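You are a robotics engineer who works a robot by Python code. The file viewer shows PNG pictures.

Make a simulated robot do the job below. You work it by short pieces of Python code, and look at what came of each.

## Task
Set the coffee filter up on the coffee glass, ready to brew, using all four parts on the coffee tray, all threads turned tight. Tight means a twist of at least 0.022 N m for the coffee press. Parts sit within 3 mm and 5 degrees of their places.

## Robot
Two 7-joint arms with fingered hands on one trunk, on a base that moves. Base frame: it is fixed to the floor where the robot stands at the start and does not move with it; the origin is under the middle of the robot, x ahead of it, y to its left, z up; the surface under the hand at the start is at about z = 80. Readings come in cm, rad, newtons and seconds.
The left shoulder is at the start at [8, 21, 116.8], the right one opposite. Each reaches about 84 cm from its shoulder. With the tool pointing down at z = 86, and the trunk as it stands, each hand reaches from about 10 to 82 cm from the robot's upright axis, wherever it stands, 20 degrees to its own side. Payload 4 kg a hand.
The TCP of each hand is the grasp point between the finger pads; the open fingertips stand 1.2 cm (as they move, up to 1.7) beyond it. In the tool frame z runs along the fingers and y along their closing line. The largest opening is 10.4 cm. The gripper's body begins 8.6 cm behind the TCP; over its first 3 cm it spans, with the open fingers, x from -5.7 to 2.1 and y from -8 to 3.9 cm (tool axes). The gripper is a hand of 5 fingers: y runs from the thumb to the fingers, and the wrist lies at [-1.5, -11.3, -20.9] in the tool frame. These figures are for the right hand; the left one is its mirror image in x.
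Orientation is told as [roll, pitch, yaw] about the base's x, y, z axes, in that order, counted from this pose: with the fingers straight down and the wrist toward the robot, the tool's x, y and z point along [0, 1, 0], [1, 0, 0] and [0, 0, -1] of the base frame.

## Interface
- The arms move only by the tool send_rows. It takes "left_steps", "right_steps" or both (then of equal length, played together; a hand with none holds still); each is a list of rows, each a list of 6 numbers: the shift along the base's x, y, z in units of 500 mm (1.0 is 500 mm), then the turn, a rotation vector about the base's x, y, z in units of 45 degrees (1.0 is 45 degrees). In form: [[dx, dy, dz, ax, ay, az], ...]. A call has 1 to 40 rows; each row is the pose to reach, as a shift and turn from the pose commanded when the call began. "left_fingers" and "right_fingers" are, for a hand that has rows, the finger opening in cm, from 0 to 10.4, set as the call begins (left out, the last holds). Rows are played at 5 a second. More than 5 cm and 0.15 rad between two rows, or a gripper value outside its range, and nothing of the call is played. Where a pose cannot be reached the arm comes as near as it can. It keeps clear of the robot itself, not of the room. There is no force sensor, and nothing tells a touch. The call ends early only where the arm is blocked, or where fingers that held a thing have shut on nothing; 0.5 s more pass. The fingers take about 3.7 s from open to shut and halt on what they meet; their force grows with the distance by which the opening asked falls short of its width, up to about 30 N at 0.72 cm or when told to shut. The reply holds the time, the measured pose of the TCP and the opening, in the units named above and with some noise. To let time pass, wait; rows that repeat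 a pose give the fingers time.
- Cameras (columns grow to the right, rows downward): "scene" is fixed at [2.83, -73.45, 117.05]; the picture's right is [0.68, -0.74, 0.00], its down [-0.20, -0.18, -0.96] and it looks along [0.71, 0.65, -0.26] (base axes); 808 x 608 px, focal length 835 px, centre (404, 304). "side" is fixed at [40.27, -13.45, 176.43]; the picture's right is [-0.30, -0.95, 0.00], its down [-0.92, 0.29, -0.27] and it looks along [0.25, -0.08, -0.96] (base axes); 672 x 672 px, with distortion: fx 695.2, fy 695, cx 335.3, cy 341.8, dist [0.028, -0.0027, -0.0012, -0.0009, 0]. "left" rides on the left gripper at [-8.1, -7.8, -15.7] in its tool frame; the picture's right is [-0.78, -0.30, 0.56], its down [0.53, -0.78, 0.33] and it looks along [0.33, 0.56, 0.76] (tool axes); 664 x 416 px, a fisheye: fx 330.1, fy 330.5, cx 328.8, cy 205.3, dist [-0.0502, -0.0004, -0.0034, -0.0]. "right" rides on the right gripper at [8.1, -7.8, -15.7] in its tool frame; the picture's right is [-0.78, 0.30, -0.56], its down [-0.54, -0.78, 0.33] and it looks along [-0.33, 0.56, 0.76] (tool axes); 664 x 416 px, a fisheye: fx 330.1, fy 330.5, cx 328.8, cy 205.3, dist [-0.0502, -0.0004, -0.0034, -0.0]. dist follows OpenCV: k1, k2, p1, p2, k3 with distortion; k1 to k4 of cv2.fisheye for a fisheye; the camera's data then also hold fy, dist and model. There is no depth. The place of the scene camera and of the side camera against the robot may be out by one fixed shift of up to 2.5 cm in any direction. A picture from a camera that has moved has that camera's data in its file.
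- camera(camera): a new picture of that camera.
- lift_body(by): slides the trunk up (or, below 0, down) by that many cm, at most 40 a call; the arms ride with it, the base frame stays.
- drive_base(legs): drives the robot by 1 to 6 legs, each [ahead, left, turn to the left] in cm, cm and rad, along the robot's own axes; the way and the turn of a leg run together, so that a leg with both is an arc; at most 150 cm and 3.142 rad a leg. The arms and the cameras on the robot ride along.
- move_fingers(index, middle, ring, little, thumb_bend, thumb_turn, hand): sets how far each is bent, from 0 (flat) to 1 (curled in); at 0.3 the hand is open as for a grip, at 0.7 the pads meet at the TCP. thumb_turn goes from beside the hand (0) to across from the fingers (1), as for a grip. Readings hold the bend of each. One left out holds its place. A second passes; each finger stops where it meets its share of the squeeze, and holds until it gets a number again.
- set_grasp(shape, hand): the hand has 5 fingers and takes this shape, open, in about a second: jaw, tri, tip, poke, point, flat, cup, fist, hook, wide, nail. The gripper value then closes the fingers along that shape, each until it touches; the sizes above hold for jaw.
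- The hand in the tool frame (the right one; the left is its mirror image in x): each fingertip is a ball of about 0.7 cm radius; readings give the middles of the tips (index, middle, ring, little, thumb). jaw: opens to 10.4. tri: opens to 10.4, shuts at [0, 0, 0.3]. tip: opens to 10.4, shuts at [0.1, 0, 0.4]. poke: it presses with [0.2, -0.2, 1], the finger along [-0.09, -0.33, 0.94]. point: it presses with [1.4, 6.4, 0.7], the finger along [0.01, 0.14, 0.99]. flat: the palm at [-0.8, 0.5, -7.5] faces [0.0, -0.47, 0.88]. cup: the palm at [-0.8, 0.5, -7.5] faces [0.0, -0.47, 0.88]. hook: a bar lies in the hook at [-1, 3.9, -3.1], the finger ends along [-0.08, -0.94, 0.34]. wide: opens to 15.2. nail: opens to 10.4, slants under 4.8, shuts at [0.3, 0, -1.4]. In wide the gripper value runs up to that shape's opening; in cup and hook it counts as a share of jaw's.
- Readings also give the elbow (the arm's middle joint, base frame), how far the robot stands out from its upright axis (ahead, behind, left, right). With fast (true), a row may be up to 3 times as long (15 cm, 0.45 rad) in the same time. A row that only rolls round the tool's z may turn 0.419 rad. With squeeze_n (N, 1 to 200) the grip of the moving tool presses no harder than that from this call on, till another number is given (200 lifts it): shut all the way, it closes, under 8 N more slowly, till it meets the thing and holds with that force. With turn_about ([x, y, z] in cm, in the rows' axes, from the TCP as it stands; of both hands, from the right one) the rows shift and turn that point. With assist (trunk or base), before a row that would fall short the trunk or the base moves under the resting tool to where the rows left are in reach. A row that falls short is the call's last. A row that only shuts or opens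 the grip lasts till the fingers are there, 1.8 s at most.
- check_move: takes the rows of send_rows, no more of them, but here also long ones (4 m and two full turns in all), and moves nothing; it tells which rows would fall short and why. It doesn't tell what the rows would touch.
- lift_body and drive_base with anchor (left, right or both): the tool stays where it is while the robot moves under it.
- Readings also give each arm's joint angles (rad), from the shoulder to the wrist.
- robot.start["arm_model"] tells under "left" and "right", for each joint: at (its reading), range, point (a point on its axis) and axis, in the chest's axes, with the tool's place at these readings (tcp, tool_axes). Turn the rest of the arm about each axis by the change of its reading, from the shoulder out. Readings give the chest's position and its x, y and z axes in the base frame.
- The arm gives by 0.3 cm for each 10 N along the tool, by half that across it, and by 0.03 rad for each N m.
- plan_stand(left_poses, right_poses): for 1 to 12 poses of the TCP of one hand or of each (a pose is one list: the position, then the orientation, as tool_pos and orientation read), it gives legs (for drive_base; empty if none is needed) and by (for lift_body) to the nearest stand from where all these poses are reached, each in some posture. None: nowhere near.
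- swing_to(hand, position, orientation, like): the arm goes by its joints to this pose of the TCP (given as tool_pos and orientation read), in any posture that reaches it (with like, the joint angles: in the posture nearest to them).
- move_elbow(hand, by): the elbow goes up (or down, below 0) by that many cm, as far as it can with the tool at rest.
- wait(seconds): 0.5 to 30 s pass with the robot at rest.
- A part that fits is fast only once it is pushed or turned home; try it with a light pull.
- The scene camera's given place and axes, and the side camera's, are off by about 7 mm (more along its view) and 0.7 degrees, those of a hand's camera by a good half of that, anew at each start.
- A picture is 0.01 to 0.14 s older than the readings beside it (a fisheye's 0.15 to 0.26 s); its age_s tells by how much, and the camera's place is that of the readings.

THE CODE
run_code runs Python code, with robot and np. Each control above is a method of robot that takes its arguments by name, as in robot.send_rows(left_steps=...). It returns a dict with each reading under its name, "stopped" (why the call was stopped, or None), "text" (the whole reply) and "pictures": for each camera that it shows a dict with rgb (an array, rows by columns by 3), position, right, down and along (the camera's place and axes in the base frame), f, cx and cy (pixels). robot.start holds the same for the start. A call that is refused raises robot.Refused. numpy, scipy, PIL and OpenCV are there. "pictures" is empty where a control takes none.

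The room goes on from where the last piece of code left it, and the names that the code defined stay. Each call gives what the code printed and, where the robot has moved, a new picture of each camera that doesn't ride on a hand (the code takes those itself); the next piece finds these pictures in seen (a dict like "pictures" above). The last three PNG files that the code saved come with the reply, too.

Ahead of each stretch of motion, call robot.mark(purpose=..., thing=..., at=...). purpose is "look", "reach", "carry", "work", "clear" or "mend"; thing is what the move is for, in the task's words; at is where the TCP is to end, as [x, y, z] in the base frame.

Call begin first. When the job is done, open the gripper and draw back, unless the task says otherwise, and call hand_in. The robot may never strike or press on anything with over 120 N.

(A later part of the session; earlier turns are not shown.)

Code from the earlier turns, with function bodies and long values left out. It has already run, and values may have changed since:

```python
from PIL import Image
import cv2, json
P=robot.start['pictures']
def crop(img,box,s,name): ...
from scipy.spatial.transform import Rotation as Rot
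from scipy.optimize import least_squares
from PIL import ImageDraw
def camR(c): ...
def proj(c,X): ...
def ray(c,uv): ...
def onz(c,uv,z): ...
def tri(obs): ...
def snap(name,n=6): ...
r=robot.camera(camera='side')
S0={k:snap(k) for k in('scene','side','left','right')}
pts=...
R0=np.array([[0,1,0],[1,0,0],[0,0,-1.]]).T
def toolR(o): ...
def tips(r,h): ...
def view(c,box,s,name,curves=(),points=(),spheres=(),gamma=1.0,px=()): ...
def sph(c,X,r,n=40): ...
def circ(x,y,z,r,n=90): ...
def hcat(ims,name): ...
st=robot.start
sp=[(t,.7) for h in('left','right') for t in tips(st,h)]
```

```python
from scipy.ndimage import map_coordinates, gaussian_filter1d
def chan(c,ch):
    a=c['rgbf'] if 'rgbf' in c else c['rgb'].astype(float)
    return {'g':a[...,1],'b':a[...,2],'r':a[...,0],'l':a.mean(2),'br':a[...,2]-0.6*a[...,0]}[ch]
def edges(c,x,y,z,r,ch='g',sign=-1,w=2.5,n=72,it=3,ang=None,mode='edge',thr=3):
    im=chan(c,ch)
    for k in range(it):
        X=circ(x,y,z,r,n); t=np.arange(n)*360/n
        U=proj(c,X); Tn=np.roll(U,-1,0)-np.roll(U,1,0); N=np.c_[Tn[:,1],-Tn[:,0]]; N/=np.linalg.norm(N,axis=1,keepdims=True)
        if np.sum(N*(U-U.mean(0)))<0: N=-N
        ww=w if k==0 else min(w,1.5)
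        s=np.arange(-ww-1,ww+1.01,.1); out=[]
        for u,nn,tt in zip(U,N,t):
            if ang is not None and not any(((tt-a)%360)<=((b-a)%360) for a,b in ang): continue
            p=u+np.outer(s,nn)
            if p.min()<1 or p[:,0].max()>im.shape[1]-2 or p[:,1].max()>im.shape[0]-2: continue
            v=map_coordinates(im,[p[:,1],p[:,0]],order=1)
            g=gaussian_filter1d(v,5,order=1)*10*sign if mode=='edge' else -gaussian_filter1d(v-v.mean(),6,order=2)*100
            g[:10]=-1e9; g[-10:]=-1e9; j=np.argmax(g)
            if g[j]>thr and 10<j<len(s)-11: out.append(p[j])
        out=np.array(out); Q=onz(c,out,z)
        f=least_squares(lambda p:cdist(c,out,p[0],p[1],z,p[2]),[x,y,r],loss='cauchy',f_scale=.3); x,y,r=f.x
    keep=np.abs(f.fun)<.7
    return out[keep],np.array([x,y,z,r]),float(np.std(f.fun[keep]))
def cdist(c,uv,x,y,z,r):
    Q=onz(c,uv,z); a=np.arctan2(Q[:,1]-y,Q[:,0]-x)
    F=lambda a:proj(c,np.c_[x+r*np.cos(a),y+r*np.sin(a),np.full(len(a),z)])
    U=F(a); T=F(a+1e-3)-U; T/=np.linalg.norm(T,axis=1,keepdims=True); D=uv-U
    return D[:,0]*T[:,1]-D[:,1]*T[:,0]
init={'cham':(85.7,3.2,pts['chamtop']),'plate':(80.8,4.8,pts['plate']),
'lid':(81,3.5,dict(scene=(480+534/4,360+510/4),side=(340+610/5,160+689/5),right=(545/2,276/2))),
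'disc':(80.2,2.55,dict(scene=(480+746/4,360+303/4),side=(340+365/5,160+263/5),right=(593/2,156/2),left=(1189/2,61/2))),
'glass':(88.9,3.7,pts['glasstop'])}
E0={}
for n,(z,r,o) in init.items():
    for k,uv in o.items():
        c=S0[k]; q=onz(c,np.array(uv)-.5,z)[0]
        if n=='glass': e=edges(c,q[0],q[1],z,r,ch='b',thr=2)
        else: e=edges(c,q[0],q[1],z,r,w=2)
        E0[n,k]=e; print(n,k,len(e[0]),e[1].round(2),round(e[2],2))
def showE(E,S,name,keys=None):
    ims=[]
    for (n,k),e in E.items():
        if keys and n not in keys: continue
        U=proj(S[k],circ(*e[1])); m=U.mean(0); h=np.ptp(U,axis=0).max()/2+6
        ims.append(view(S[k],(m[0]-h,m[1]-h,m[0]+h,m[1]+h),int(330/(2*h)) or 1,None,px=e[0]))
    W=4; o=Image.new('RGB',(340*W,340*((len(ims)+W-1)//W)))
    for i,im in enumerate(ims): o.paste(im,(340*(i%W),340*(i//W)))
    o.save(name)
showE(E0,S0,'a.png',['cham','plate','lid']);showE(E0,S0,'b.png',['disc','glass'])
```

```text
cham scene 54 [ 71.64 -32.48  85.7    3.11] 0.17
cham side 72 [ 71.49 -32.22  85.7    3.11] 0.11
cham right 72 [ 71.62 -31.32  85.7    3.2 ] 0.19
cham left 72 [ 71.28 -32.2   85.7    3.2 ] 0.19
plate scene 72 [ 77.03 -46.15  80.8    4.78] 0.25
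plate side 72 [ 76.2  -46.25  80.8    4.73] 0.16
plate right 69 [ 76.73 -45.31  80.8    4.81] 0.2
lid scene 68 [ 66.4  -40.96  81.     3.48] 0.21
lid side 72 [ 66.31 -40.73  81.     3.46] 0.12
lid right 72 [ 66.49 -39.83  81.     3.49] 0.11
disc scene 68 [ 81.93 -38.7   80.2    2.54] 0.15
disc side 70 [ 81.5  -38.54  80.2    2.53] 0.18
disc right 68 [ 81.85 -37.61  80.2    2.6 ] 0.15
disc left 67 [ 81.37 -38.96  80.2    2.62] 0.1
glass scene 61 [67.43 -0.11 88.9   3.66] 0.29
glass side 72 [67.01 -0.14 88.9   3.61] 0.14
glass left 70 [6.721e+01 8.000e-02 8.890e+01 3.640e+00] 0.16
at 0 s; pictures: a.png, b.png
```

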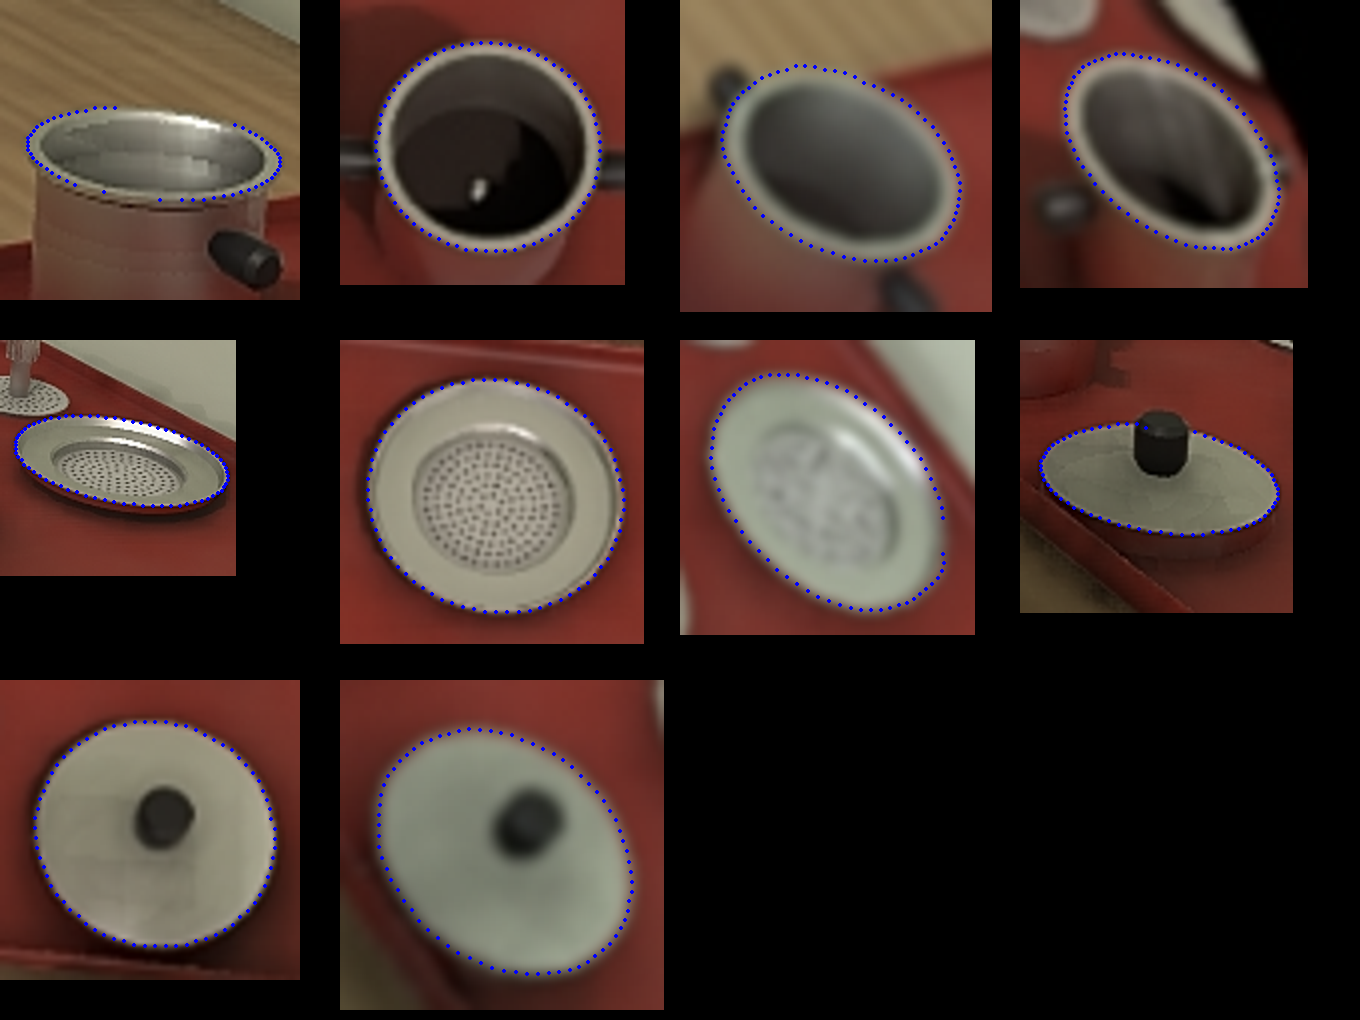

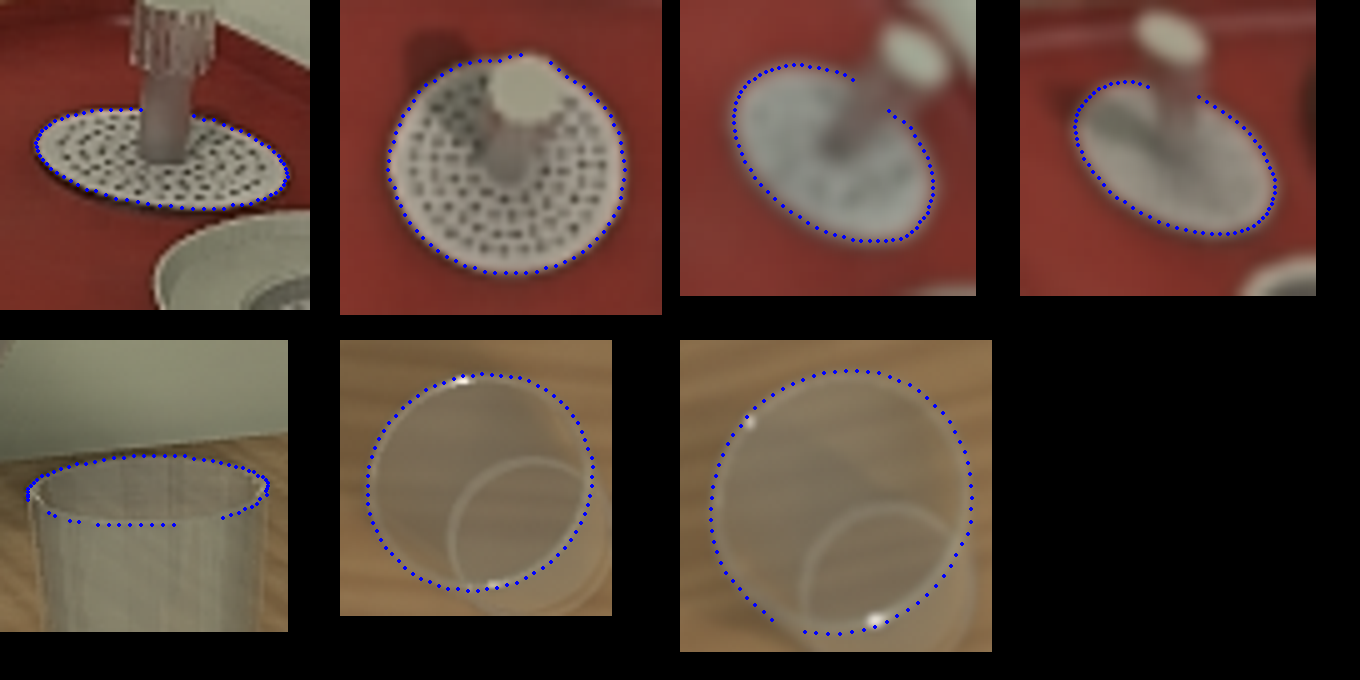

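```python
CAMS=['scene','side','left','right']
D={k:np.zeros(6) for k in CAMS}
def cal(c,k,d=None):
    d=D[k] if d is None else d
    c=dict(c); raw=c.get('raw') or dict(position=np.array(c['position']),R=camR(c)); c['raw']=raw
    M=raw['R']; c['position']=raw['position']+d[:3]@M
    M2=Rot.from_rotvec(d[3:]).as_matrix().T@M; c['right'],c['down'],c['along']=M2
    return c
OBS=[]  # (cam name, pic, uv, point name or 3d, sigma)
for (n,k),e in E0.items(): OBS.append((k,S0[k],proj(S0[k],e[1][:3])[0],n,.3 if k in('scene','side') else .45))
tr=tips(st,'right'); tl=tips(st,'left')
for i,uv in enumerate([(866,500),(1011,537),(1149,534),(1283,378),(202,742)]): OBS.append(('scene',S0['scene'],np.array(uv)/6+[400,220]-.5,tr[i],2.))
OBS.append(('side',S0['side'],np.array([1016-600,850])/6+[565,335]-.5,tr[4],1.5))
OBS.append(('side',S0['side'],np.array([708-600,232])/6+[565,335]-.5,tr[0],2.5))
OBS.append(('side',S0['side'],np.array([410,182])/6+[0,320]-.5,tl[0],2.5))
for i,uv in [(0,(312,180)),(1,(235,234)),(2,(153,273)),(4,(522,876))]: OBS.append(('left',S0['left'],np.array(uv)/4+[240,140]-.5,tl[i],2.))
for i,uv in [(0,(938,188)),(1,(1016,240)),(2,(1096,282)),(4,(740,875))]: OBS.append(('right',S0['right'],(np.array(uv)-[640,0])/4+[265,140]-.5,tr[i],2.))
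PT={n:E0[n,'side'][1][:3].copy() for n in init}
def BA(verbose=True,extra=None):
    names=sorted({o[3] for o in OBS if isinstance(o[3],str)})
    for n in names:
        if n not in PT: PT[n]=tri([(cal(o[1],o[0]),o[2]) for o in OBS if isinstance(o[3],str) and o[3]==n])[0]
    sig={'scene':[1.3,1.3,1.6]+[.009]*3,'side':[1.3,1.3,1.6]+[.009]*3,'left':[.25,.25,.4]+[.005]*3,'right':[.25,.25,.4]+[.005]*3}
    def res(p):
        d={k:p[6*i:6*i+6] for i,k in enumerate(CAMS)}; X={n:p[24+3*i:27+3*i] for i,n in enumerate(names)}
        out=[]
        for k,c,uv,n,s in OBS: out+=list((proj(cal(c,k,d[k]),X[n] if isinstance(n,str) else n)[0]-uv)/s)
        for k in CAMS: out+=list(d[k]/sig[k])
        if extra: out+=list(extra(X))
        return np.array(out)
    p0=np.concatenate([D[k] for k in CAMS]+[PT[n] for n in names])
    f=least_squares(res,p0,x_scale='jac',loss='soft_l1',f_scale=2); sd=np.sqrt(np.diag(np.linalg.inv(f.jac.T@f.jac)))
    for i,k in enumerate(CAMS): D[k]=f.x[6*i:6*i+6]; print(k,D[k][:3].round(2),np.degrees(D[k][3:]).round(2),sd[6*i:6*i+3].round(2))
    for i,n in enumerate(names): PT[n]=f.x[24+3*i:27+3*i]; print(n,PT[n].round(2),sd[24+3*i:27+3*i].round(2))
    if verbose:
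        for j,o in enumerate(OBS): print(o[0],o[3] if isinstance(o[3],str) else 'tip',(f.fun[2*j:2*j+2]*o[4]).round(1),end='; ')
    print('cost',f.cost)
np.set_printoptions(suppress=True,linewidth=150)
BA()
C0={k:cal(S0[k],k) for k in CAMS}
for (n,k),e in E0.items():
    f=least_squares(lambda p:cdist(C0[k],e[0],p[0],p[1],PT[n][2],p[2]),e[1][[0,1,3]]); print(n,k,f.x.round(2))
```

```text
scene [-0.46  0.54  1.77] [ 0.41 -0.18 -0.21] [0.2  0.28 0.34]
side [-0.71  0.04  0.47] [-0.11  0.05  0.41] [0.52 0.43 0.2 ]
left [-0.04  0.07  0.18] [-0.26 -0.15 -0.11] [0.1  0.12 0.18]
right [ 0.01  0.1  -0.04] [-0.13 -0.    0.1 ] [0.1  0.11 0.18]
cham [ 71.24 -31.5   85.89] [0.16 0.1  0.21]
disc [ 80.98 -37.74  80.75] [0.22 0.14 0.26]
glass [67.07  0.36 89.05] [0.18 0.1  0.34]
lid [ 66.04 -39.9   81.29] [0.15 0.12 0.2 ]
plate [ 75.62 -45.25  81.57] [0.2  0.14 0.23]
scene cham [-0.  0.]; side cham [-0.   0.1]; right cham [0.1 0. ]; left cham [-0.1 -0.2]; scene plate [-0. -0.]; side plate [-0. -0.]; right plate [-0.   0.1]; scene lid [-0.  0.]; side lid [ 0.1 -0.1]; right lid [-0.1 -0. ]; scene disc [ 0. -0.]; side disc [0.  0.1]; right disc [ 0.  -0.1]; left disc [-0.1  0.2]; scene glass [-0. -0.]; side glass [-0.  -0.1]; left glass [0.1 0.1]; scene tip [-1.2  0.1]; scene tip [1.2 0.6]; scene tip [-0.8 -1.1]; scene tip [0.1 1.3]; scene tip [ 0.7 -0.2]; side tip [-0.2 -0.4]; side tip [-0.3  0.7]; side tip [-0.6  1.3]; left tip [-0.2 -0. ]; left tip [ 0.9 -0.8]; left tip [ 0.5 -0.5]; left tip [-1.   1.1]; right tip [ 0. -0.]; right tip [0.6 0.3]; right tip [-0.  -0.4]; right tip [-0.4  0.1]; cost 4.962416146419446
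cham scene [ 71.26 -31.49   3.06]
cham side [ 71.26 -31.51   3.08]
cham right [ 71.23 -31.49   3.18]
cham left [ 71.21 -31.49   3.16]
plate scene [ 75.6  -45.25   4.65]
plate side [ 75.61 -45.25   4.67]
plate right [ 75.65 -45.25   4.7 ]
lid scene [ 66.04 -39.9    3.42]
lid side [ 66.03 -39.88   3.42]
lid right [ 66.05 -39.91   3.46]
disc scene [ 80.96 -37.74   2.49]
disc side [ 80.99 -37.74   2.5 ]
disc right [ 80.95 -37.74   2.55]
disc left [ 80.99 -37.8    2.56]
glass scene [67.08  0.37  3.61]
glass side [67.06  0.35  3.59]
glass left [67.09  0.36  3.61]
at 0 s; pictures: none, as the robot has not moved
```

```python
def zaxis(c,uv,xy):
    d=ray(c,uv)[0]; p=c['position']; t=np.dot(np.array(xy)-p[:2],d[:2])/np.dot(d[:2],d[:2]); q=p+t*d
    return round(q[2],2), round(float(np.linalg.norm(q[:2]-xy)),2)
c=C0['scene']
A=lambda u,v:np.array([520+u/7-.5,375+v/7-.5]); Cc=lambda u,v:np.array([565+u/6-.5,435+v/6-.5]); B=lambda u,v:np.array([355+u/9-.5,185+v/9-.5])
print('press top',zaxis(c,A(1043,198),PT['disc'][:2]),zaxis(c,A(986,196),PT['disc'][:2]),zaxis(c,A(1102,203),PT['disc'][:2]),'knob bottom',zaxis(c,A(979,285),PT['disc'][:2]),zaxis(c,A(1099,292),PT['disc'][:2]),'stem',zaxis(c,A(997,350),PT['disc'][:2]),zaxis(c,A(1066,350),PT['disc'][:2]))
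print('cham wall',zaxis(c,A(120,210),PT['cham'][:2]),zaxis(c,A(524,240),PT['cham'][:2]),zaxis(c,A(108,500),PT['cham'][:2]),zaxis(c,A(500,520),PT['cham'][:2]))
print('lid knob',zaxis(c,Cc(295,198),PT['lid'][:2]),zaxis(c,Cc(240,210),PT['lid'][:2]),zaxis(c,Cc(350,215),PT['lid'][:2]),zaxis(c,Cc(292,288),PT['lid'][:2]))
print('stud',zaxis(C0['side'],B(370,832),PT['cham'][:2]),zaxis(C0['side'],B(364,860),PT['cham'][:2]))
print('handles',tri([(c,A(524,375)),(C0['side'],B(670,812))]),onz(C0['side'],B(82,787),84.2))
x,y,z=PT['cham']; cv=[circ(x,y,z,3.07),circ(x,y,z,2.65),circ(x,y,80.4,2.75),circ(x,y,82.2,2.6)]
x,y,z=PT['disc']; cv+=[circ(x,y,z,2.5),circ(x,y,84.2,.8),circ(x,y,82.9,.8)]
x,y,z=PT['lid']; cv+=[circ(x,y,z,3.42),circ(x,y,80.4,3.42)]
x,y,z=PT['plate']; cv+=[circ(x,y,z,4.66),circ(x,y,81.1,3.0),circ(x,y,80.5,2.8),circ(x,y,81.1,4.5)]
view(c,(520,375,700,470),7,'a.png',curves=cv,gamma=.7)
view(c,(565,435,785,525),7,'b.png',curves=cv,gamma=.7)
view(C0['side'],(355,185,515,330),8,'c.png',curves=cv,gamma=.7)
print('wall',onz(C0['side'],[[0,127],[336,164],[671,199]],80))
print('front',onz(C0['side'],[[150,446],[336,464],[600,494]],80))
print('tray',onz(C0['side'],[[371,176],[556,195],[550,334],[355,314]],81.3))
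```

```text
press top (np.float64(84.32), 0.01) (np.float64(84.25), 0.81) (np.float64(84.35), 0.81) knob bottom (np.float64(82.85), 0.8) (np.float64(82.97), 0.88) stem (np.float64(81.86), 0.47) (np.float64(82.0), 0.5)
cham wall (np.float64(85.07), 2.79) (np.float64(85.09), 2.81) (np.float64(80.61), 2.77) (np.float64(80.83), 2.74)
lid knob (np.float64(83.12), 0.03) (np.float64(82.83), 0.8) (np.float64(82.95), 0.77) (np.float64(81.67), 0.02)
stud (np.float64(83.15), 0.01) (np.float64(81.89), 0.02)
handles (array([ 69.65138794, -35.75609348,  84.52663304]), [array([ 0.3, -0.1]), array([-0.1,  0.2])]) [[ 72.97110042 -27.2553947   84.2       ]]
wall [[114.14337128  18.16472714  80.        ]
 [ 92.48533726 -29.43106791  80.        ]
 [ 71.35606162 -75.59294129  80.        ]]
front [[ 59.19930643   8.00823733  80.        ]
 [ 49.07201645 -15.52882214  80.        ]
 [ 34.48943115 -48.14408449  80.        ]]
tray [[ 88.26270061 -33.6152672   81.3       ]
 [ 76.80625487 -58.86997099  81.3       ]
 [ 57.06748771 -49.83420508  81.3       ]
 [ 68.30059595 -24.52927741  81.3       ]]
at 0 s; pictures: a.png, b.png, c.png
```

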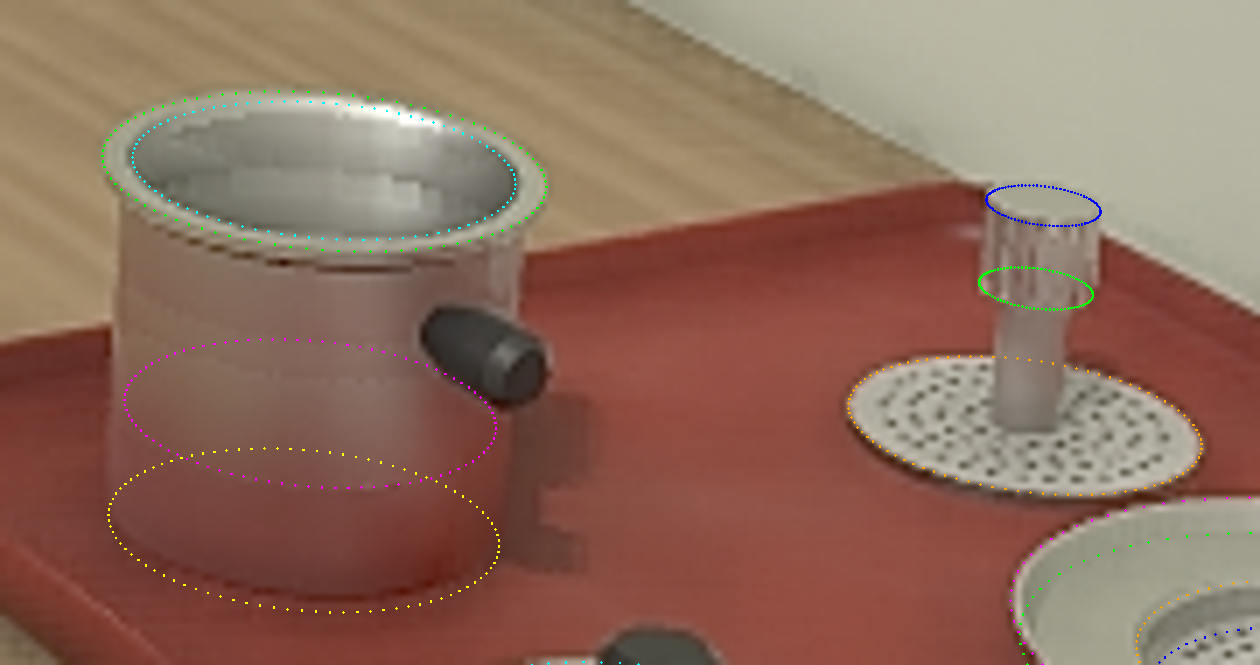

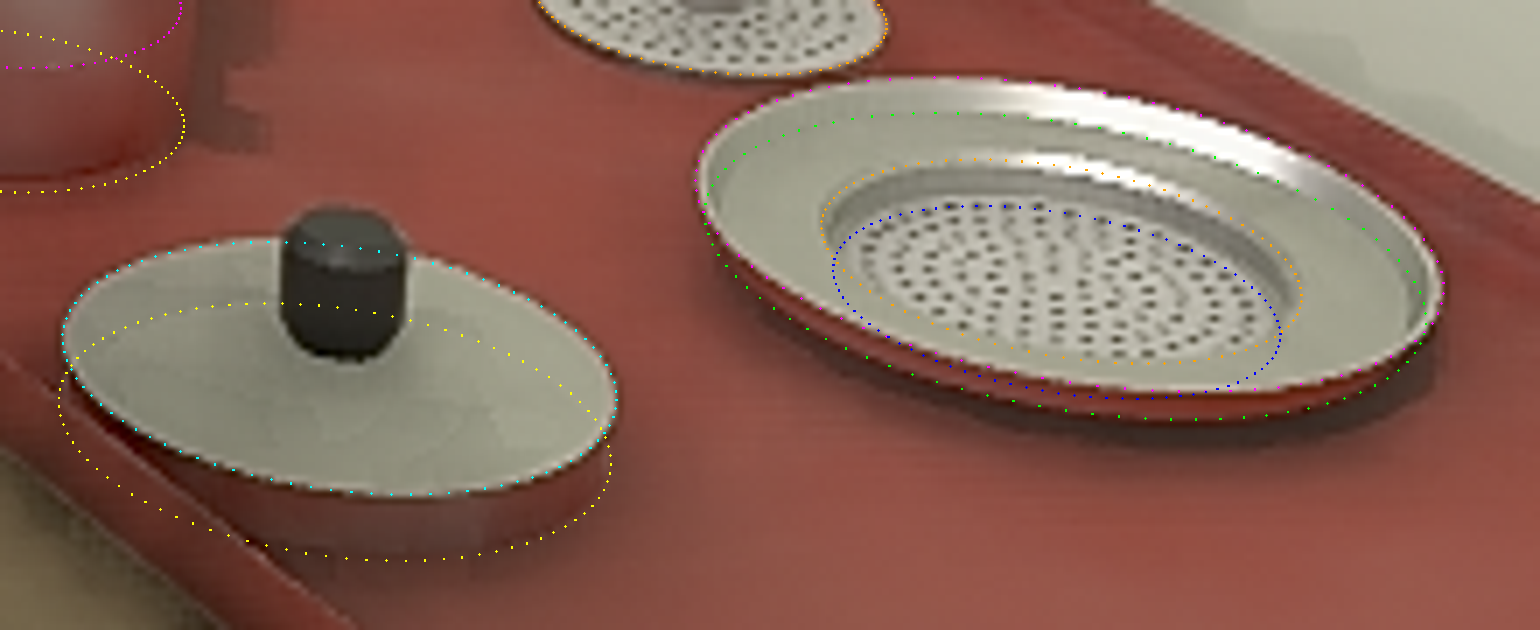

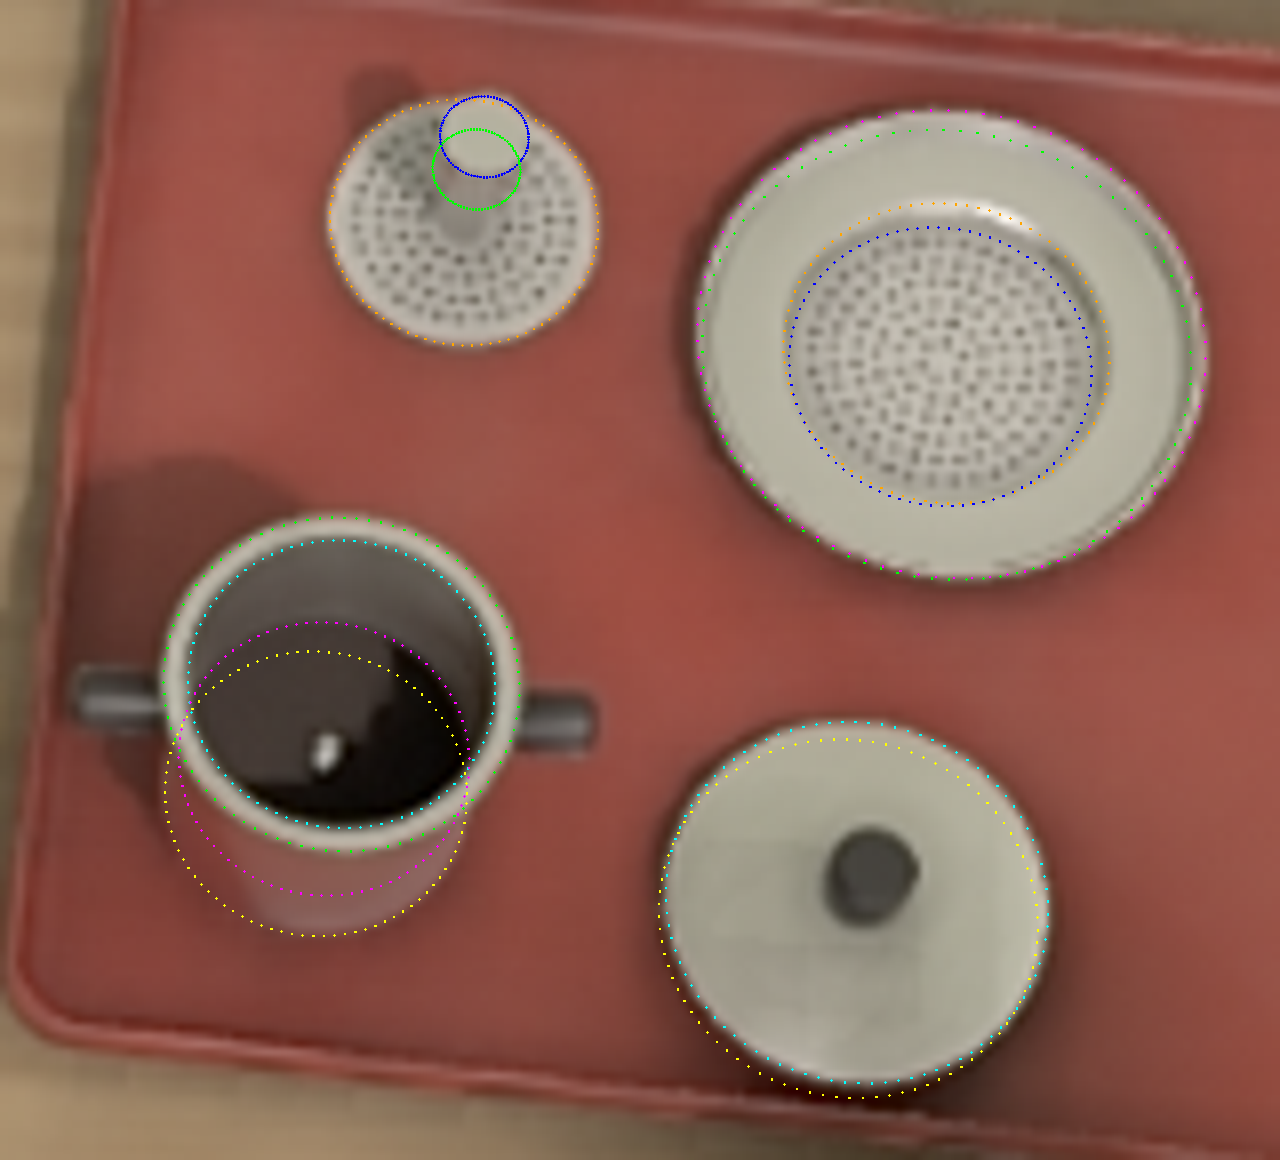

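```python
TH=np.radians(-24.5); U_=np.array([np.cos(TH),np.sin(TH),0]); V_=np.array([-np.sin(TH),np.cos(TH),0])
uv_=lambda X:np.round(np.c_[np.atleast_2d(X)@U_,np.atleast_2d(X)@V_,np.atleast_2d(X)[:,2]],1)
print('left end',uv_(onz(C0['left'],[[290,93],[272,235]],80)),uv_(onz(C0['scene'],[[275,310],[420,296]],80)))
for z in(15,25,35): print('base',z,uv_(onz(C0['side'],[[345,603],[258,637],[430,655]],z)).tolist())
for z in (30,50,60): print('shelf',z,uv_(onz(C0['side'],[[400,498],[200,476]],z)).tolist(), uv_(onz(C0['right'],[[120,275],[200,368]],z)).tolist())
AM=st['arm_model']
def fk(h,q):
    m=AM[h]; R=np.eye(3); t=np.zeros(3); pts=[]
    for a,p,q0,qi in zip(m['axis'],m['point'],m['at'],q):
        p=np.array(p); pts.append(R@p+t); a=np.array(a)/np.linalg.norm(a)
        Ri=Rot.from_rotvec(a*(qi-q0)).as_matrix(); t=R@(p-Ri@p)+t; R=R@Ri
    return R@np.array(m['tcp'])+t, R@np.array(m['tool_axes']).T, np.array(pts)
Rz=lambda a:Rot.from_euler('z',a).as_matrix()
def ik(h,pos,Rt,stand,q0,w=.02):
    bx,by,hd,dz=stand; Rb=Rz(hd); o=np.array([bx,by,116.8+dz])
    p=Rb.T@(np.array(pos)-o); Rg=Rb.T@Rt; rg=np.array(AM[h]['range']); q0=np.clip(q0,rg[:,0]+.031,rg[:,1]-.031)
    def res(q):
        t,R,_=fk(h,q); return np.r_[(t-p)/10,Rot.from_matrix(R@Rg.T).as_rotvec()*3,w*(q-q0)]
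    f=least_squares(res,q0,bounds=(rg[:,0]+.03,rg[:,1]-.03))
    return f.x,np.linalg.norm(f.fun[:6]),fk(h,f.x)[2]@Rb.T+o
qR=np.array(st['right_joint angles']); qL=np.array(st['left_joint angles'])
def tR(yaw,roll=0,pitch=0): return toolR(np.radians([roll,pitch,yaw]))
def test(u,v,hd,dz):
    b=u*U_+v*V_; stand=(b[0],b[1],np.radians(hd),dz); print('STAND',u,v,hd,dz)
    q=qR
    L=[('plate',[75.6,-45.25,81.8],-15),('glass',[67.1,.4,90],10),('press',[81,-37.7,84.2],50)]+[('screw',[71.2,-31.5,86],a) for a in(50,80,110,130,80,40,0,-30,-60)]
    for n,p,a in L:
        q,e,J=ik('right',p,tR(a),stand,q); print(' R',n,a,q.round(2),round(e,3),'elbow',uv_(J[3])[0])
    q=qL
    for n,p,a,ro in [('cham',[71.2,-31.5,84],-21,-58),('glass',[67.1,.4,92],10,-58)]:
        q,e,J=ik('left',p,tR(a,ro),stand,q); print(' L',n,a,q.round(2),round(e,3),'elbow',uv_(J[3])[0],'wrist',uv_(J[5])[0])
test(16,0,-24.5,0); test(16,0,-10,0)
```

```text
left end [[96.6 64.3 80. ]
 [63.6 64.  80. ]] [[64.8 65.1 80. ]
 [90.4 64.6 80. ]]
base 15 [[27.7, 1.5, 15.0], [18.8, 19.2, 15.0], [19.6, -17.7, 15.0]]
base 25 [[28.6, 1.7, 25.0], [20.3, 18.3, 25.0], [21.0, -16.3, 25.0]]
base 35 [[29.5, 1.9, 35.0], [21.7, 17.5, 35.0], [22.4, -14.8, 35.0]]
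shelf 30 [[50.4, -7.1, 30.0], [50.0, 34.3, 30.0]] [[50.6, -6.7, 30.0], [52.4, -38.5, 30.0]]
shelf 50 [[49.3, -5.4, 50.0], [48.9, 30.4, 50.0]] [[49.7, -9.3, 50.0], [51.1, -33.9, 50.0]]
shelf 60 [[48.7, -4.6, 60.0], [48.4, 28.4, 60.0]] [[49.2, -10.6, 60.0], [50.4, -31.7, 60.0]]
STAND 16 0 -24.5 0
 R plate -15 [ 0.06  1.03 -0.62  0.67  0.41 -0.97  0.18] 0.001 elbow [ 48.5 -23.4 100. ]
 R glass 10 [-0.62  1.07 -0.77  1.    0.3  -1.33  0.67] 0.0 elbow [ 45.4  -7.1 101.3]
 R press 50 [-0.13  1.35 -0.25  0.06  0.88 -1.1  -1.34] 0.471 elbow [ 52.3 -17.5 108.4]
 R screw 50 [-0.08  1.03 -0.31  0.74  0.81 -1.39 -1.01] 0.0 elbow [ 48.5 -19.4  99.9]
 R screw 80 [-0.18  1.37 -0.25  0.06  0.9  -1.49 -1.7 ] 0.038 elbow [ 52.3 -16.2 109.1]
 R screw 110 [-0.22  1.39 -0.32  0.06  0.87 -1.69 -2.1 ] 0.454 elbow [ 52.3 -15.2 109.7]
 R screw 130 [-0.26  1.4  -0.41  0.06  0.84 -1.81 -2.38] 0.666 elbow [ 52.2 -14.2 110.1]
 R screw 80 [-0.18  1.37 -0.29  0.06  0.94 -1.49 -1.7 ] 0.038 elbow [ 52.4 -16.3 109.1]
 R screw 40 [-0.12  0.95 -0.22  0.87  0.66 -1.37 -0.83] 0.0 elbow [ 46.9 -18.6  97.9]
 R screw 0 [-0.23  0.79 -0.2   1.15  0.16 -1.29 -0.  ] 0.0 elbow [ 43.3 -16.8  94.5]
 R screw -30 [-0.35  0.81 -0.22  1.12 -0.21 -1.39  0.62] 0.0 elbow [ 43.2 -14.3  94.9]
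 R screw -60 [-0.46  0.95 -0.21  0.87 -0.43 -1.58  1.17] 0.0 elbow [ 44.8 -10.9  97.9]
 L cham -21 [-0.28  0.5   0.36  1.18  0.79 -0.96  0.09] 0.0 elbow [35.7 16.9 89.6] wrist [65.4 18.7 93.8]
 L glass 10 [ 0.04 -0.02  0.69  2.04  0.9  -1.29  0.33] 0.0 elbow [21.5 19.7 86.8] wrist [ 41.   37.  101.8]
STAND 16 0 -10 0
 R plate -15 [ 0.44  0.84 -0.61  1.03  0.34 -1.11  0.18] 0.0 elbow [ 49.3 -23.4  95.6]
 R glass 10 [-0.34  0.94 -0.78  1.27  0.21 -1.48  0.73] 0.0 elbow [48.9 -6.4 98.1]
 R press 50 [ 0.15  1.34 -0.19  0.06  0.83 -1.2  -1.36] 0.057 elbow [ 57.3 -15.8 108.2]
 R screw 50 [ 0.22  0.83 -0.24  1.09  0.74 -1.54 -0.95] 0.0 elbow [ 49.6 -18.   95.3]
 R screw 80 [ 0.18  1.05 -0.26  0.69  0.88 -1.71 -1.49] 0.0 elbow [ 53.7 -17.  100.3]
 R screw 110 [ 0.06  1.37 -0.3   0.06  0.85 -1.78 -2.11] 0.034 elbow [ 57.3 -13.2 109.1]
 R screw 130 [ 0.01  1.38 -0.38  0.06  0.8  -1.88 -2.39] 0.239 elbow [ 57.1 -12.  109.5]
 R screw 80 [ 0.14  1.04 -0.14  0.69  0.78 -1.73 -1.51] 0.0 elbow [ 53.5 -15.9 100.1]
 R screw 40 [ 0.1   0.76 -0.05  1.19  0.54 -1.54 -0.84] 0.0 elbow [ 47.8 -15.4  93.8]
 R screw 0 [-0.05  0.62 -0.03  1.43  0.08 -1.41 -0.09] 0.0 elbow [ 43.9 -13.6  91.3]
 R screw -30 [-0.18  0.64 -0.04  1.4  -0.31 -1.48  0.51] 0.0 elbow [ 43.5 -11.6  91.6]
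 R screw -60 [-0.28  0.75 -0.04  1.2  -0.57 -1.67  1.05] 0.0 elbow [45.2 -8.6 93.7]
 L cham -21 [-0.51  0.7   0.38  0.87  0.78 -0.89 -0.01] 0.0 elbow [35.4 17.1 92.7] wrist [65.4 18.7 93.8]
 L glass 10 [-0.28  0.13  0.64  1.92  0.76 -1.24  0.38] 0.0 elbow [20.4 21.1 86.8] wrist [ 41.   37.  101.8]
at 0 s; pictures: none, as the robot has not moved
```

```python
def blobs(h,pos,Rt,J=None):
    m=np.array([1 if h=='right' else -1,1,1]); B=[]
    def cap(a,b,r,n):
        for t in np.linspace(0,1,6): B.append((np.array(pos)+Rt@(m*(np.array(a)*(1-t)+np.array(b)*t)),r,n))
    cap([8.6,-8.6,-16.8],[8.7,-8.8,-17.1],2.4,'cam'); cap([8.6,-8.6,-16.8],[1.5,-9,-18],1.2,'brk')
    cap([-1.5,-11.3,-20.9],[-1.5,-8,-16.5],5,'wrist'); cap([-1.5,-5,-12.5],[-1.7,1,-8.5],3.8,'palm')
    cap([0,-3,-7],[0,-2,-1],1.5,'thumb'); cap([0,4.5,-5],[0,2,-1],1.2,'fing')
    if J is not None:
        for t in np.linspace(0,1,8): B.append((J[4]*(1-t)+J[5]*t,5,'fore'))
        B.append((J[3],7,'elbow'))
    return B
def clear(A,B):
    return min((round(float(np.linalg.norm(a[0]-b[0])-a[1]-b[1]),1),a[2],b[2]) for a in A for b in B if not(a[2] in('thumb','fing') and b[2] in('thumb','fing')))
for ro in(-45,-58,-70):
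  for ly in (-21,-5):
    Bl=blobs('left',[71.2,-31.5,84],tR(ly,ro))
    print(ro,ly,[(a,)+clear(blobs('right',[71.2,-31.5,86],tR(a)),Bl) for a in(120,90,60,45,30,15,0,-30,-60,-90,-110)])
def test2(u,v,hd,dz):
    b=u*U_+v*V_; stand=(b[0],b[1],np.radians(hd),dz); print('STAND',u,v,hd,dz)
    q=qR
    L=[('plate',[75.6,-45.25,81.8],-15),('glass',[67.1,.4,90],10),('press',[81,-37.7,84.2],50)]+[('screw',[71.2,-31.5,86],a) for a in(50,90,120,140,90,30)]
    for n,p,a in L:
        q,e,J=ik('right',p,tR(a),stand,q); print(' R',n,a,q.round(2),round(e,3),'elbow',uv_(J[3])[0])
    q=qL
    for n,p,a,ro in [('cham',[71.2,-31.5,84],-21,-58),('glass',[67.1,.4,92],-10,-58)]:
        q,e,J=ik('left',p,tR(a,ro),stand,q); print(' L',n,a,q.round(2),round(e,3),'elbow',uv_(J[3])[0],'wrist',uv_(J[5])[0])
test2(17,-5,-5,-5);test2(17,0,-5,-8)
```

```text
-45 -21 [(120, 0.1, 'palm', 'palm'), (90, -0.9, 'fing', 'palm'), (60, -1.5, 'fing', 'palm'), (45, -1.1, 'fing', 'palm'), (30, -0.4, 'fing', 'palm'), (15, 0.4, 'cam', 'cam'), (0, -2.2, 'cam', 'cam'), (-30, -2.1, 'brk', 'cam'), (-60, -5.1, 'wrist', 'cam'), (-90, -2.9, 'wrist', 'cam'), (-110, -0.3, 'thumb', 'palm')]
-45 -5 [(120, -0.1, 'fing', 'palm'), (90, -1.4, 'fing', 'palm'), (60, -1.1, 'fing', 'palm'), (45, -0.4, 'fing', 'palm'), (30, 0.2, 'cam', 'cam'), (15, -2.4, 'cam', 'cam'), (0, -2.8, 'cam', 'cam'), (-30, -3.6, 'wrist', 'cam'), (-60, -4.6, 'wrist', 'cam'), (-90, -0.7, 'wrist', 'cam'), (-110, -0.4, 'thumb', 'palm')]
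-58 -21 [(120, 2.1, 'palm', 'palm'), (90, 0.8, 'fing', 'palm'), (60, 0.2, 'fing', 'palm'), (45, 0.5, 'fing', 'palm'), (30, 1.0, 'fing', 'palm'), (15, 1.7, 'fing', 'palm'), (0, 1.1, 'cam', 'cam'), (-30, -1.9, 'cam', 'cam'), (-60, -1.1, 'wrist', 'cam'), (-90, -1.8, 'wrist', 'cam'), (-110, 0.1, 'wrist', 'cam')]
-58 -5 [(120, 1.5, 'fing', 'palm'), (90, 0.3, 'fing', 'palm'), (60, 0.5, 'fing', 'palm'), (45, 1.0, 'fing', 'palm'), (30, 1.7, 'fing', 'palm'), (15, 1.0, 'cam', 'cam'), (0, -1.6, 'cam', 'cam'), (-30, 0.6, 'cam', 'cam'), (-60, -2.1, 'wrist', 'cam'), (-90, -0.3, 'wrist', 'cam'), (-110, 0.8, 'thumb', 'palm')]
-70 -21 [(120, 2.9, 'fing', 'palm'), (90, 2.0, 'fing', 'palm'), (60, 1.5, 'fing', 'palm'), (45, 1.7, 'fing', 'palm'), (30, 2.1, 'fing', 'palm'), (15, 2.6, 'fing', 'palm'), (0, 3.1, 'fing', 'palm'), (-30, 1.2, 'cam', 'cam'), (-60, 2.6, 'thumb', 'palm'), (-90, 1.3, 'wrist', 'cam'), (-110, 1.6, 'thumb', 'palm')]
-70 -5 [(120, 2.4, 'fing', 'palm'), (90, 1.6, 'fing', 'palm'), (60, 1.7, 'fing', 'palm'), (45, 2.1, 'fing', 'palm'), (30, 2.6, 'fing', 'palm'), (15, 3.1, 'fing', 'palm'), (0, 2.3, 'cam', 'cam'), (-30, 2.0, 'cam', 'cam'), (-60, 1.6, 'wrist', 'cam'), (-90, 1.6, 'thumb', 'palm'), (-110, 1.6, 'thumb', 'palm')]
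STAND 17 -5 -5 -5
 R plate -15 [ 0.49  0.85 -0.62  1.21  0.3  -1.3   0.29] 0.0 elbow [ 52.3 -26.4  90.9]
 R glass 10 [-0.38  1.09 -0.74  1.18  0.24 -1.57  0.78] 0.0 elbow [51.6 -6.  96.7]
 R press 50 [ 0.22  1.25 -0.29  0.42  0.84 -1.35 -1.11] 0.001 elbow [ 59.  -19.5 100.6]
 R screw 50 [ 0.28  0.87 -0.33  1.22  0.77 -1.61 -0.75] 0.0 elbow [ 53.1 -21.3  91.2]
 R screw 90 [ 0.21  1.13 -0.33  0.73  0.98 -1.82 -1.47] 0.0 elbow [ 57.4 -19.4  97.4]
 R screw 120 [ 0.07  1.42 -0.4   0.13  0.94 -1.91 -2.11] 0.001 elbow [ 59.7 -14.9 105.7]
 R screw 140 [ 0.02  1.48 -1.17  0.06  1.57 -1.98 -2.41] 0.172 elbow [ 60.1 -14.4 108.4]
 R screw 90 [ 0.4   1.27 -1.01  0.73  1.59 -1.6  -1.4 ] 0.001 elbow [ 59.4 -25.6 102. ]
 R screw 30 [ 0.57  0.96 -0.91  1.39  0.89 -1.34 -0.17] 0.0 elbow [ 54.2 -29.2  93.8]
 L cham -21 [-0.5   0.76  0.38  0.95  0.73 -1.06  0.05] 0.0 elbow [36.2 13.7 88.8] wrist [65.4 18.7 93.8]
 L glass -10 [-0.01  0.59  0.57  1.58  0.84 -1.79  0.09] 0.0 elbow [32.  21.5 85.9] wrist [ 45.3  43.3 101.8]
STAND 17 0 -5 -8
 R plate -15 [ 0.59  0.88 -0.58  1.27  0.36 -1.37  0.19] 0.0 elbow [ 52.3 -23.6  88.4]
 R glass 10 [-0.27  1.06 -0.74  1.4   0.28 -1.72  0.74] 0.0 elbow [53.  -3.7 93.1]
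 R press 50 [ 0.33  1.25 -0.3   0.53  0.87 -1.47 -1.11] 0.001 elbow [ 59.1 -17.4  97.6]
 R screw 50 [ 0.39  0.91 -0.32  1.29  0.83 -1.72 -0.78] 0.0 elbow [ 53.7 -18.8  88.9]
 R screw 90 [ 0.32  1.14 -0.35  0.82  1.03 -1.93 -1.46] 0.0 elbow [ 57.8 -17.3  94.7]
 R screw 120 [ 0.27  1.42 -0.93  0.38  1.5  -1.98 -2.01] 0.001 elbow [ 60.7 -16.8 103.2]
 R screw 140 [ 0.12  1.61 -2.45  0.19  2.83 -1.98 -2.47] 0.074 elbow [ 60.7 -11.9 111.6]
 R screw 90 [ 0.52  1.78 -2.19  0.82  2.83 -1.31 -1.69] 0.001 elbow [ 59.6 -23.8 116.2]
 R screw 30 [ 0.61  2.1  -2.41  1.46  2.83 -0.36 -0.67] 0.001 elbow [ 55.  -25.2 125.4]
 L cham -21 [-0.58  0.78  0.31  1.01  0.67 -1.01  0.21] 0.0 elbow [36.3 17.3 86.2] wrist [65.4 18.7 93.8]
 L glass -10 [-0.11  0.56  0.54  1.74  0.83 -1.77  0.25] 0.0 elbow [31.6 24.8 82.5] wrist [ 45.3  43.3 101.8]
at 0 s; pictures: none, as the robot has not moved
```

```python
robot.mark(purpose='reach',thing='filter plate on the coffee tray',at=[75.6,-45.3,81.5])
r1=robot.set_grasp(shape='tri',hand='right'); print(r1['text'])
S1={k:snap(k,4) for k in('scene','side','right')}
r2=robot.drive_base(legs=[[16.3,-5.2,0]]); print(r2['text'])
S2={k:snap(k) for k in CAMS}
C2={k:cal(S2[k],k) for k in CAMS}
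hcat([view(cal(S1['scene'],'scene'),(400,130,660,370),3,None,spheres=[(t,.7) for t in tips(r1,'right')],gamma=.6),view(C2['right'],(230,130,480,400),3,None,spheres=[(t,.7) for t in tips(r2,'right')],gamma=.6)],'a.png')
RAD=dict(cham=3.07,plate=4.66,lid=3.42,disc=2.5,glass=3.6)
allc=lambda:[circ(*PT[n],RAD[n]) for n in RAD]
view(C2['right'],(0,0,664,416),2,'b.png',curves=allc());view(C2['left'],(0,0,664,416),2,'c.png',curves=allc())
```

```text
time_s: 0.9
left_tool_pos: [60.89, 9.19, 105.1]
left_orientation: [0.002, 0.0, 0.0]
left_finger_gap: 10.37
left_shape: jaw
left_bend: [0.3, 0.3, 0.3, 0.3, 0.3, 0.97]
left_fingertips: [[-0.61, 5.85, 0.32], [1.07, 5.95, 0.4], [2.72, 6.02, 0.02], [4.23, 5.71, -1.92], [0.06, -5.95, 0.2]]
left_joint angles: [-0.188, 1.098, -0.082, 1.388, -0.08, -1.854, 0.202]
left_elbow: [33.36, 16.23, 101.22]
right_tool_pos: [42.41, -43.86, 102.53]
right_orientation: [0.001, 0.004, 0.0]
right_finger_gap: 10.22
right_shape: tri
right_bend: [0.31, 0.3, 0.93, 0.92, 0.3, 0.97]
right_fingertips: [[0.97, 5.8, 0.27], [-0.83, 5.87, 0.42], [-2.49, -0.62, -5.26], [-3.79, -0.96, -5.45], [-0.06, -5.88, 0.17]]
right_joint angles: [1.087, 0.909, -0.34, 1.803, 0.801, -1.993, -0.206]
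right_elbow: [17.7, -41.23, 96.7]
trunk travel left (down, up): [-54.3, 29.7]
robot x, y, heading: [-0.04, -0.07, 0.0]
stands out: [68.5, 27.0, 28.4, 50.2]
chest position: [0.25, -0.18, 116.78]
chest axes: [[1.0, 0.0, -0.0027], [0.0, 1.0, 0.0012], [0.0027, -0.0012, 1.0]]
time_s: 3.1
left_tool_pos: [77.25, 3.82, 105.2]
left_orientation: [0.002, 0.0, 0.0]
left_finger_gap: 10.37
left_shape: jaw
left_bend: [0.3, 0.3, 0.3, 0.3, 0.3, 0.97]
left_fingertips: [[-0.61, 5.85, 0.32], [1.07, 5.95, 0.4], [2.72, 6.02, 0.02], [4.23, 5.71, -1.92], [0.06, -5.95, 0.2]]
left_joint angles: [-0.19, 1.098, -0.082, 1.388, -0.08, -1.854, 0.202]
left_elbow: [50.09, 11.16, 101.23]
right_tool_pos: [58.78, -49.23, 102.64]
right_orientation: [0.001, 0.004, 0.0]
right_finger_gap: 10.22
right_shape: tri
right_bend: [0.31, 0.3, 0.95, 0.96, 0.3, 0.97]
right_fingertips: [[0.97, 5.8, 0.27], [-0.83, 5.87, 0.42], [-2.44, -0.72, -5.52], [-3.69, -0.86, -6.06], [-0.01, -5.97, 0.21]]
right_joint angles: [1.086, 0.909, -0.34, 1.801, 0.801, -1.993, -0.206]
right_elbow: [34.12, -46.68, 97.15]
trunk travel left (down, up): [-54.3, 29.7]
robot x, y, heading: [16.37, -5.01, -0.0]
stands out: [68.5, 27.0, 28.4, 50.2]
chest position: [16.6, -5.38, 116.79]
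chest axes: [[1.0, 0.0, -0.0026], [0.0, 1.0, 0.0012], [0.0026, -0.0012, 1.0]]
at 3 s; pictures: scene, side, a.png, b.png, c.png
```

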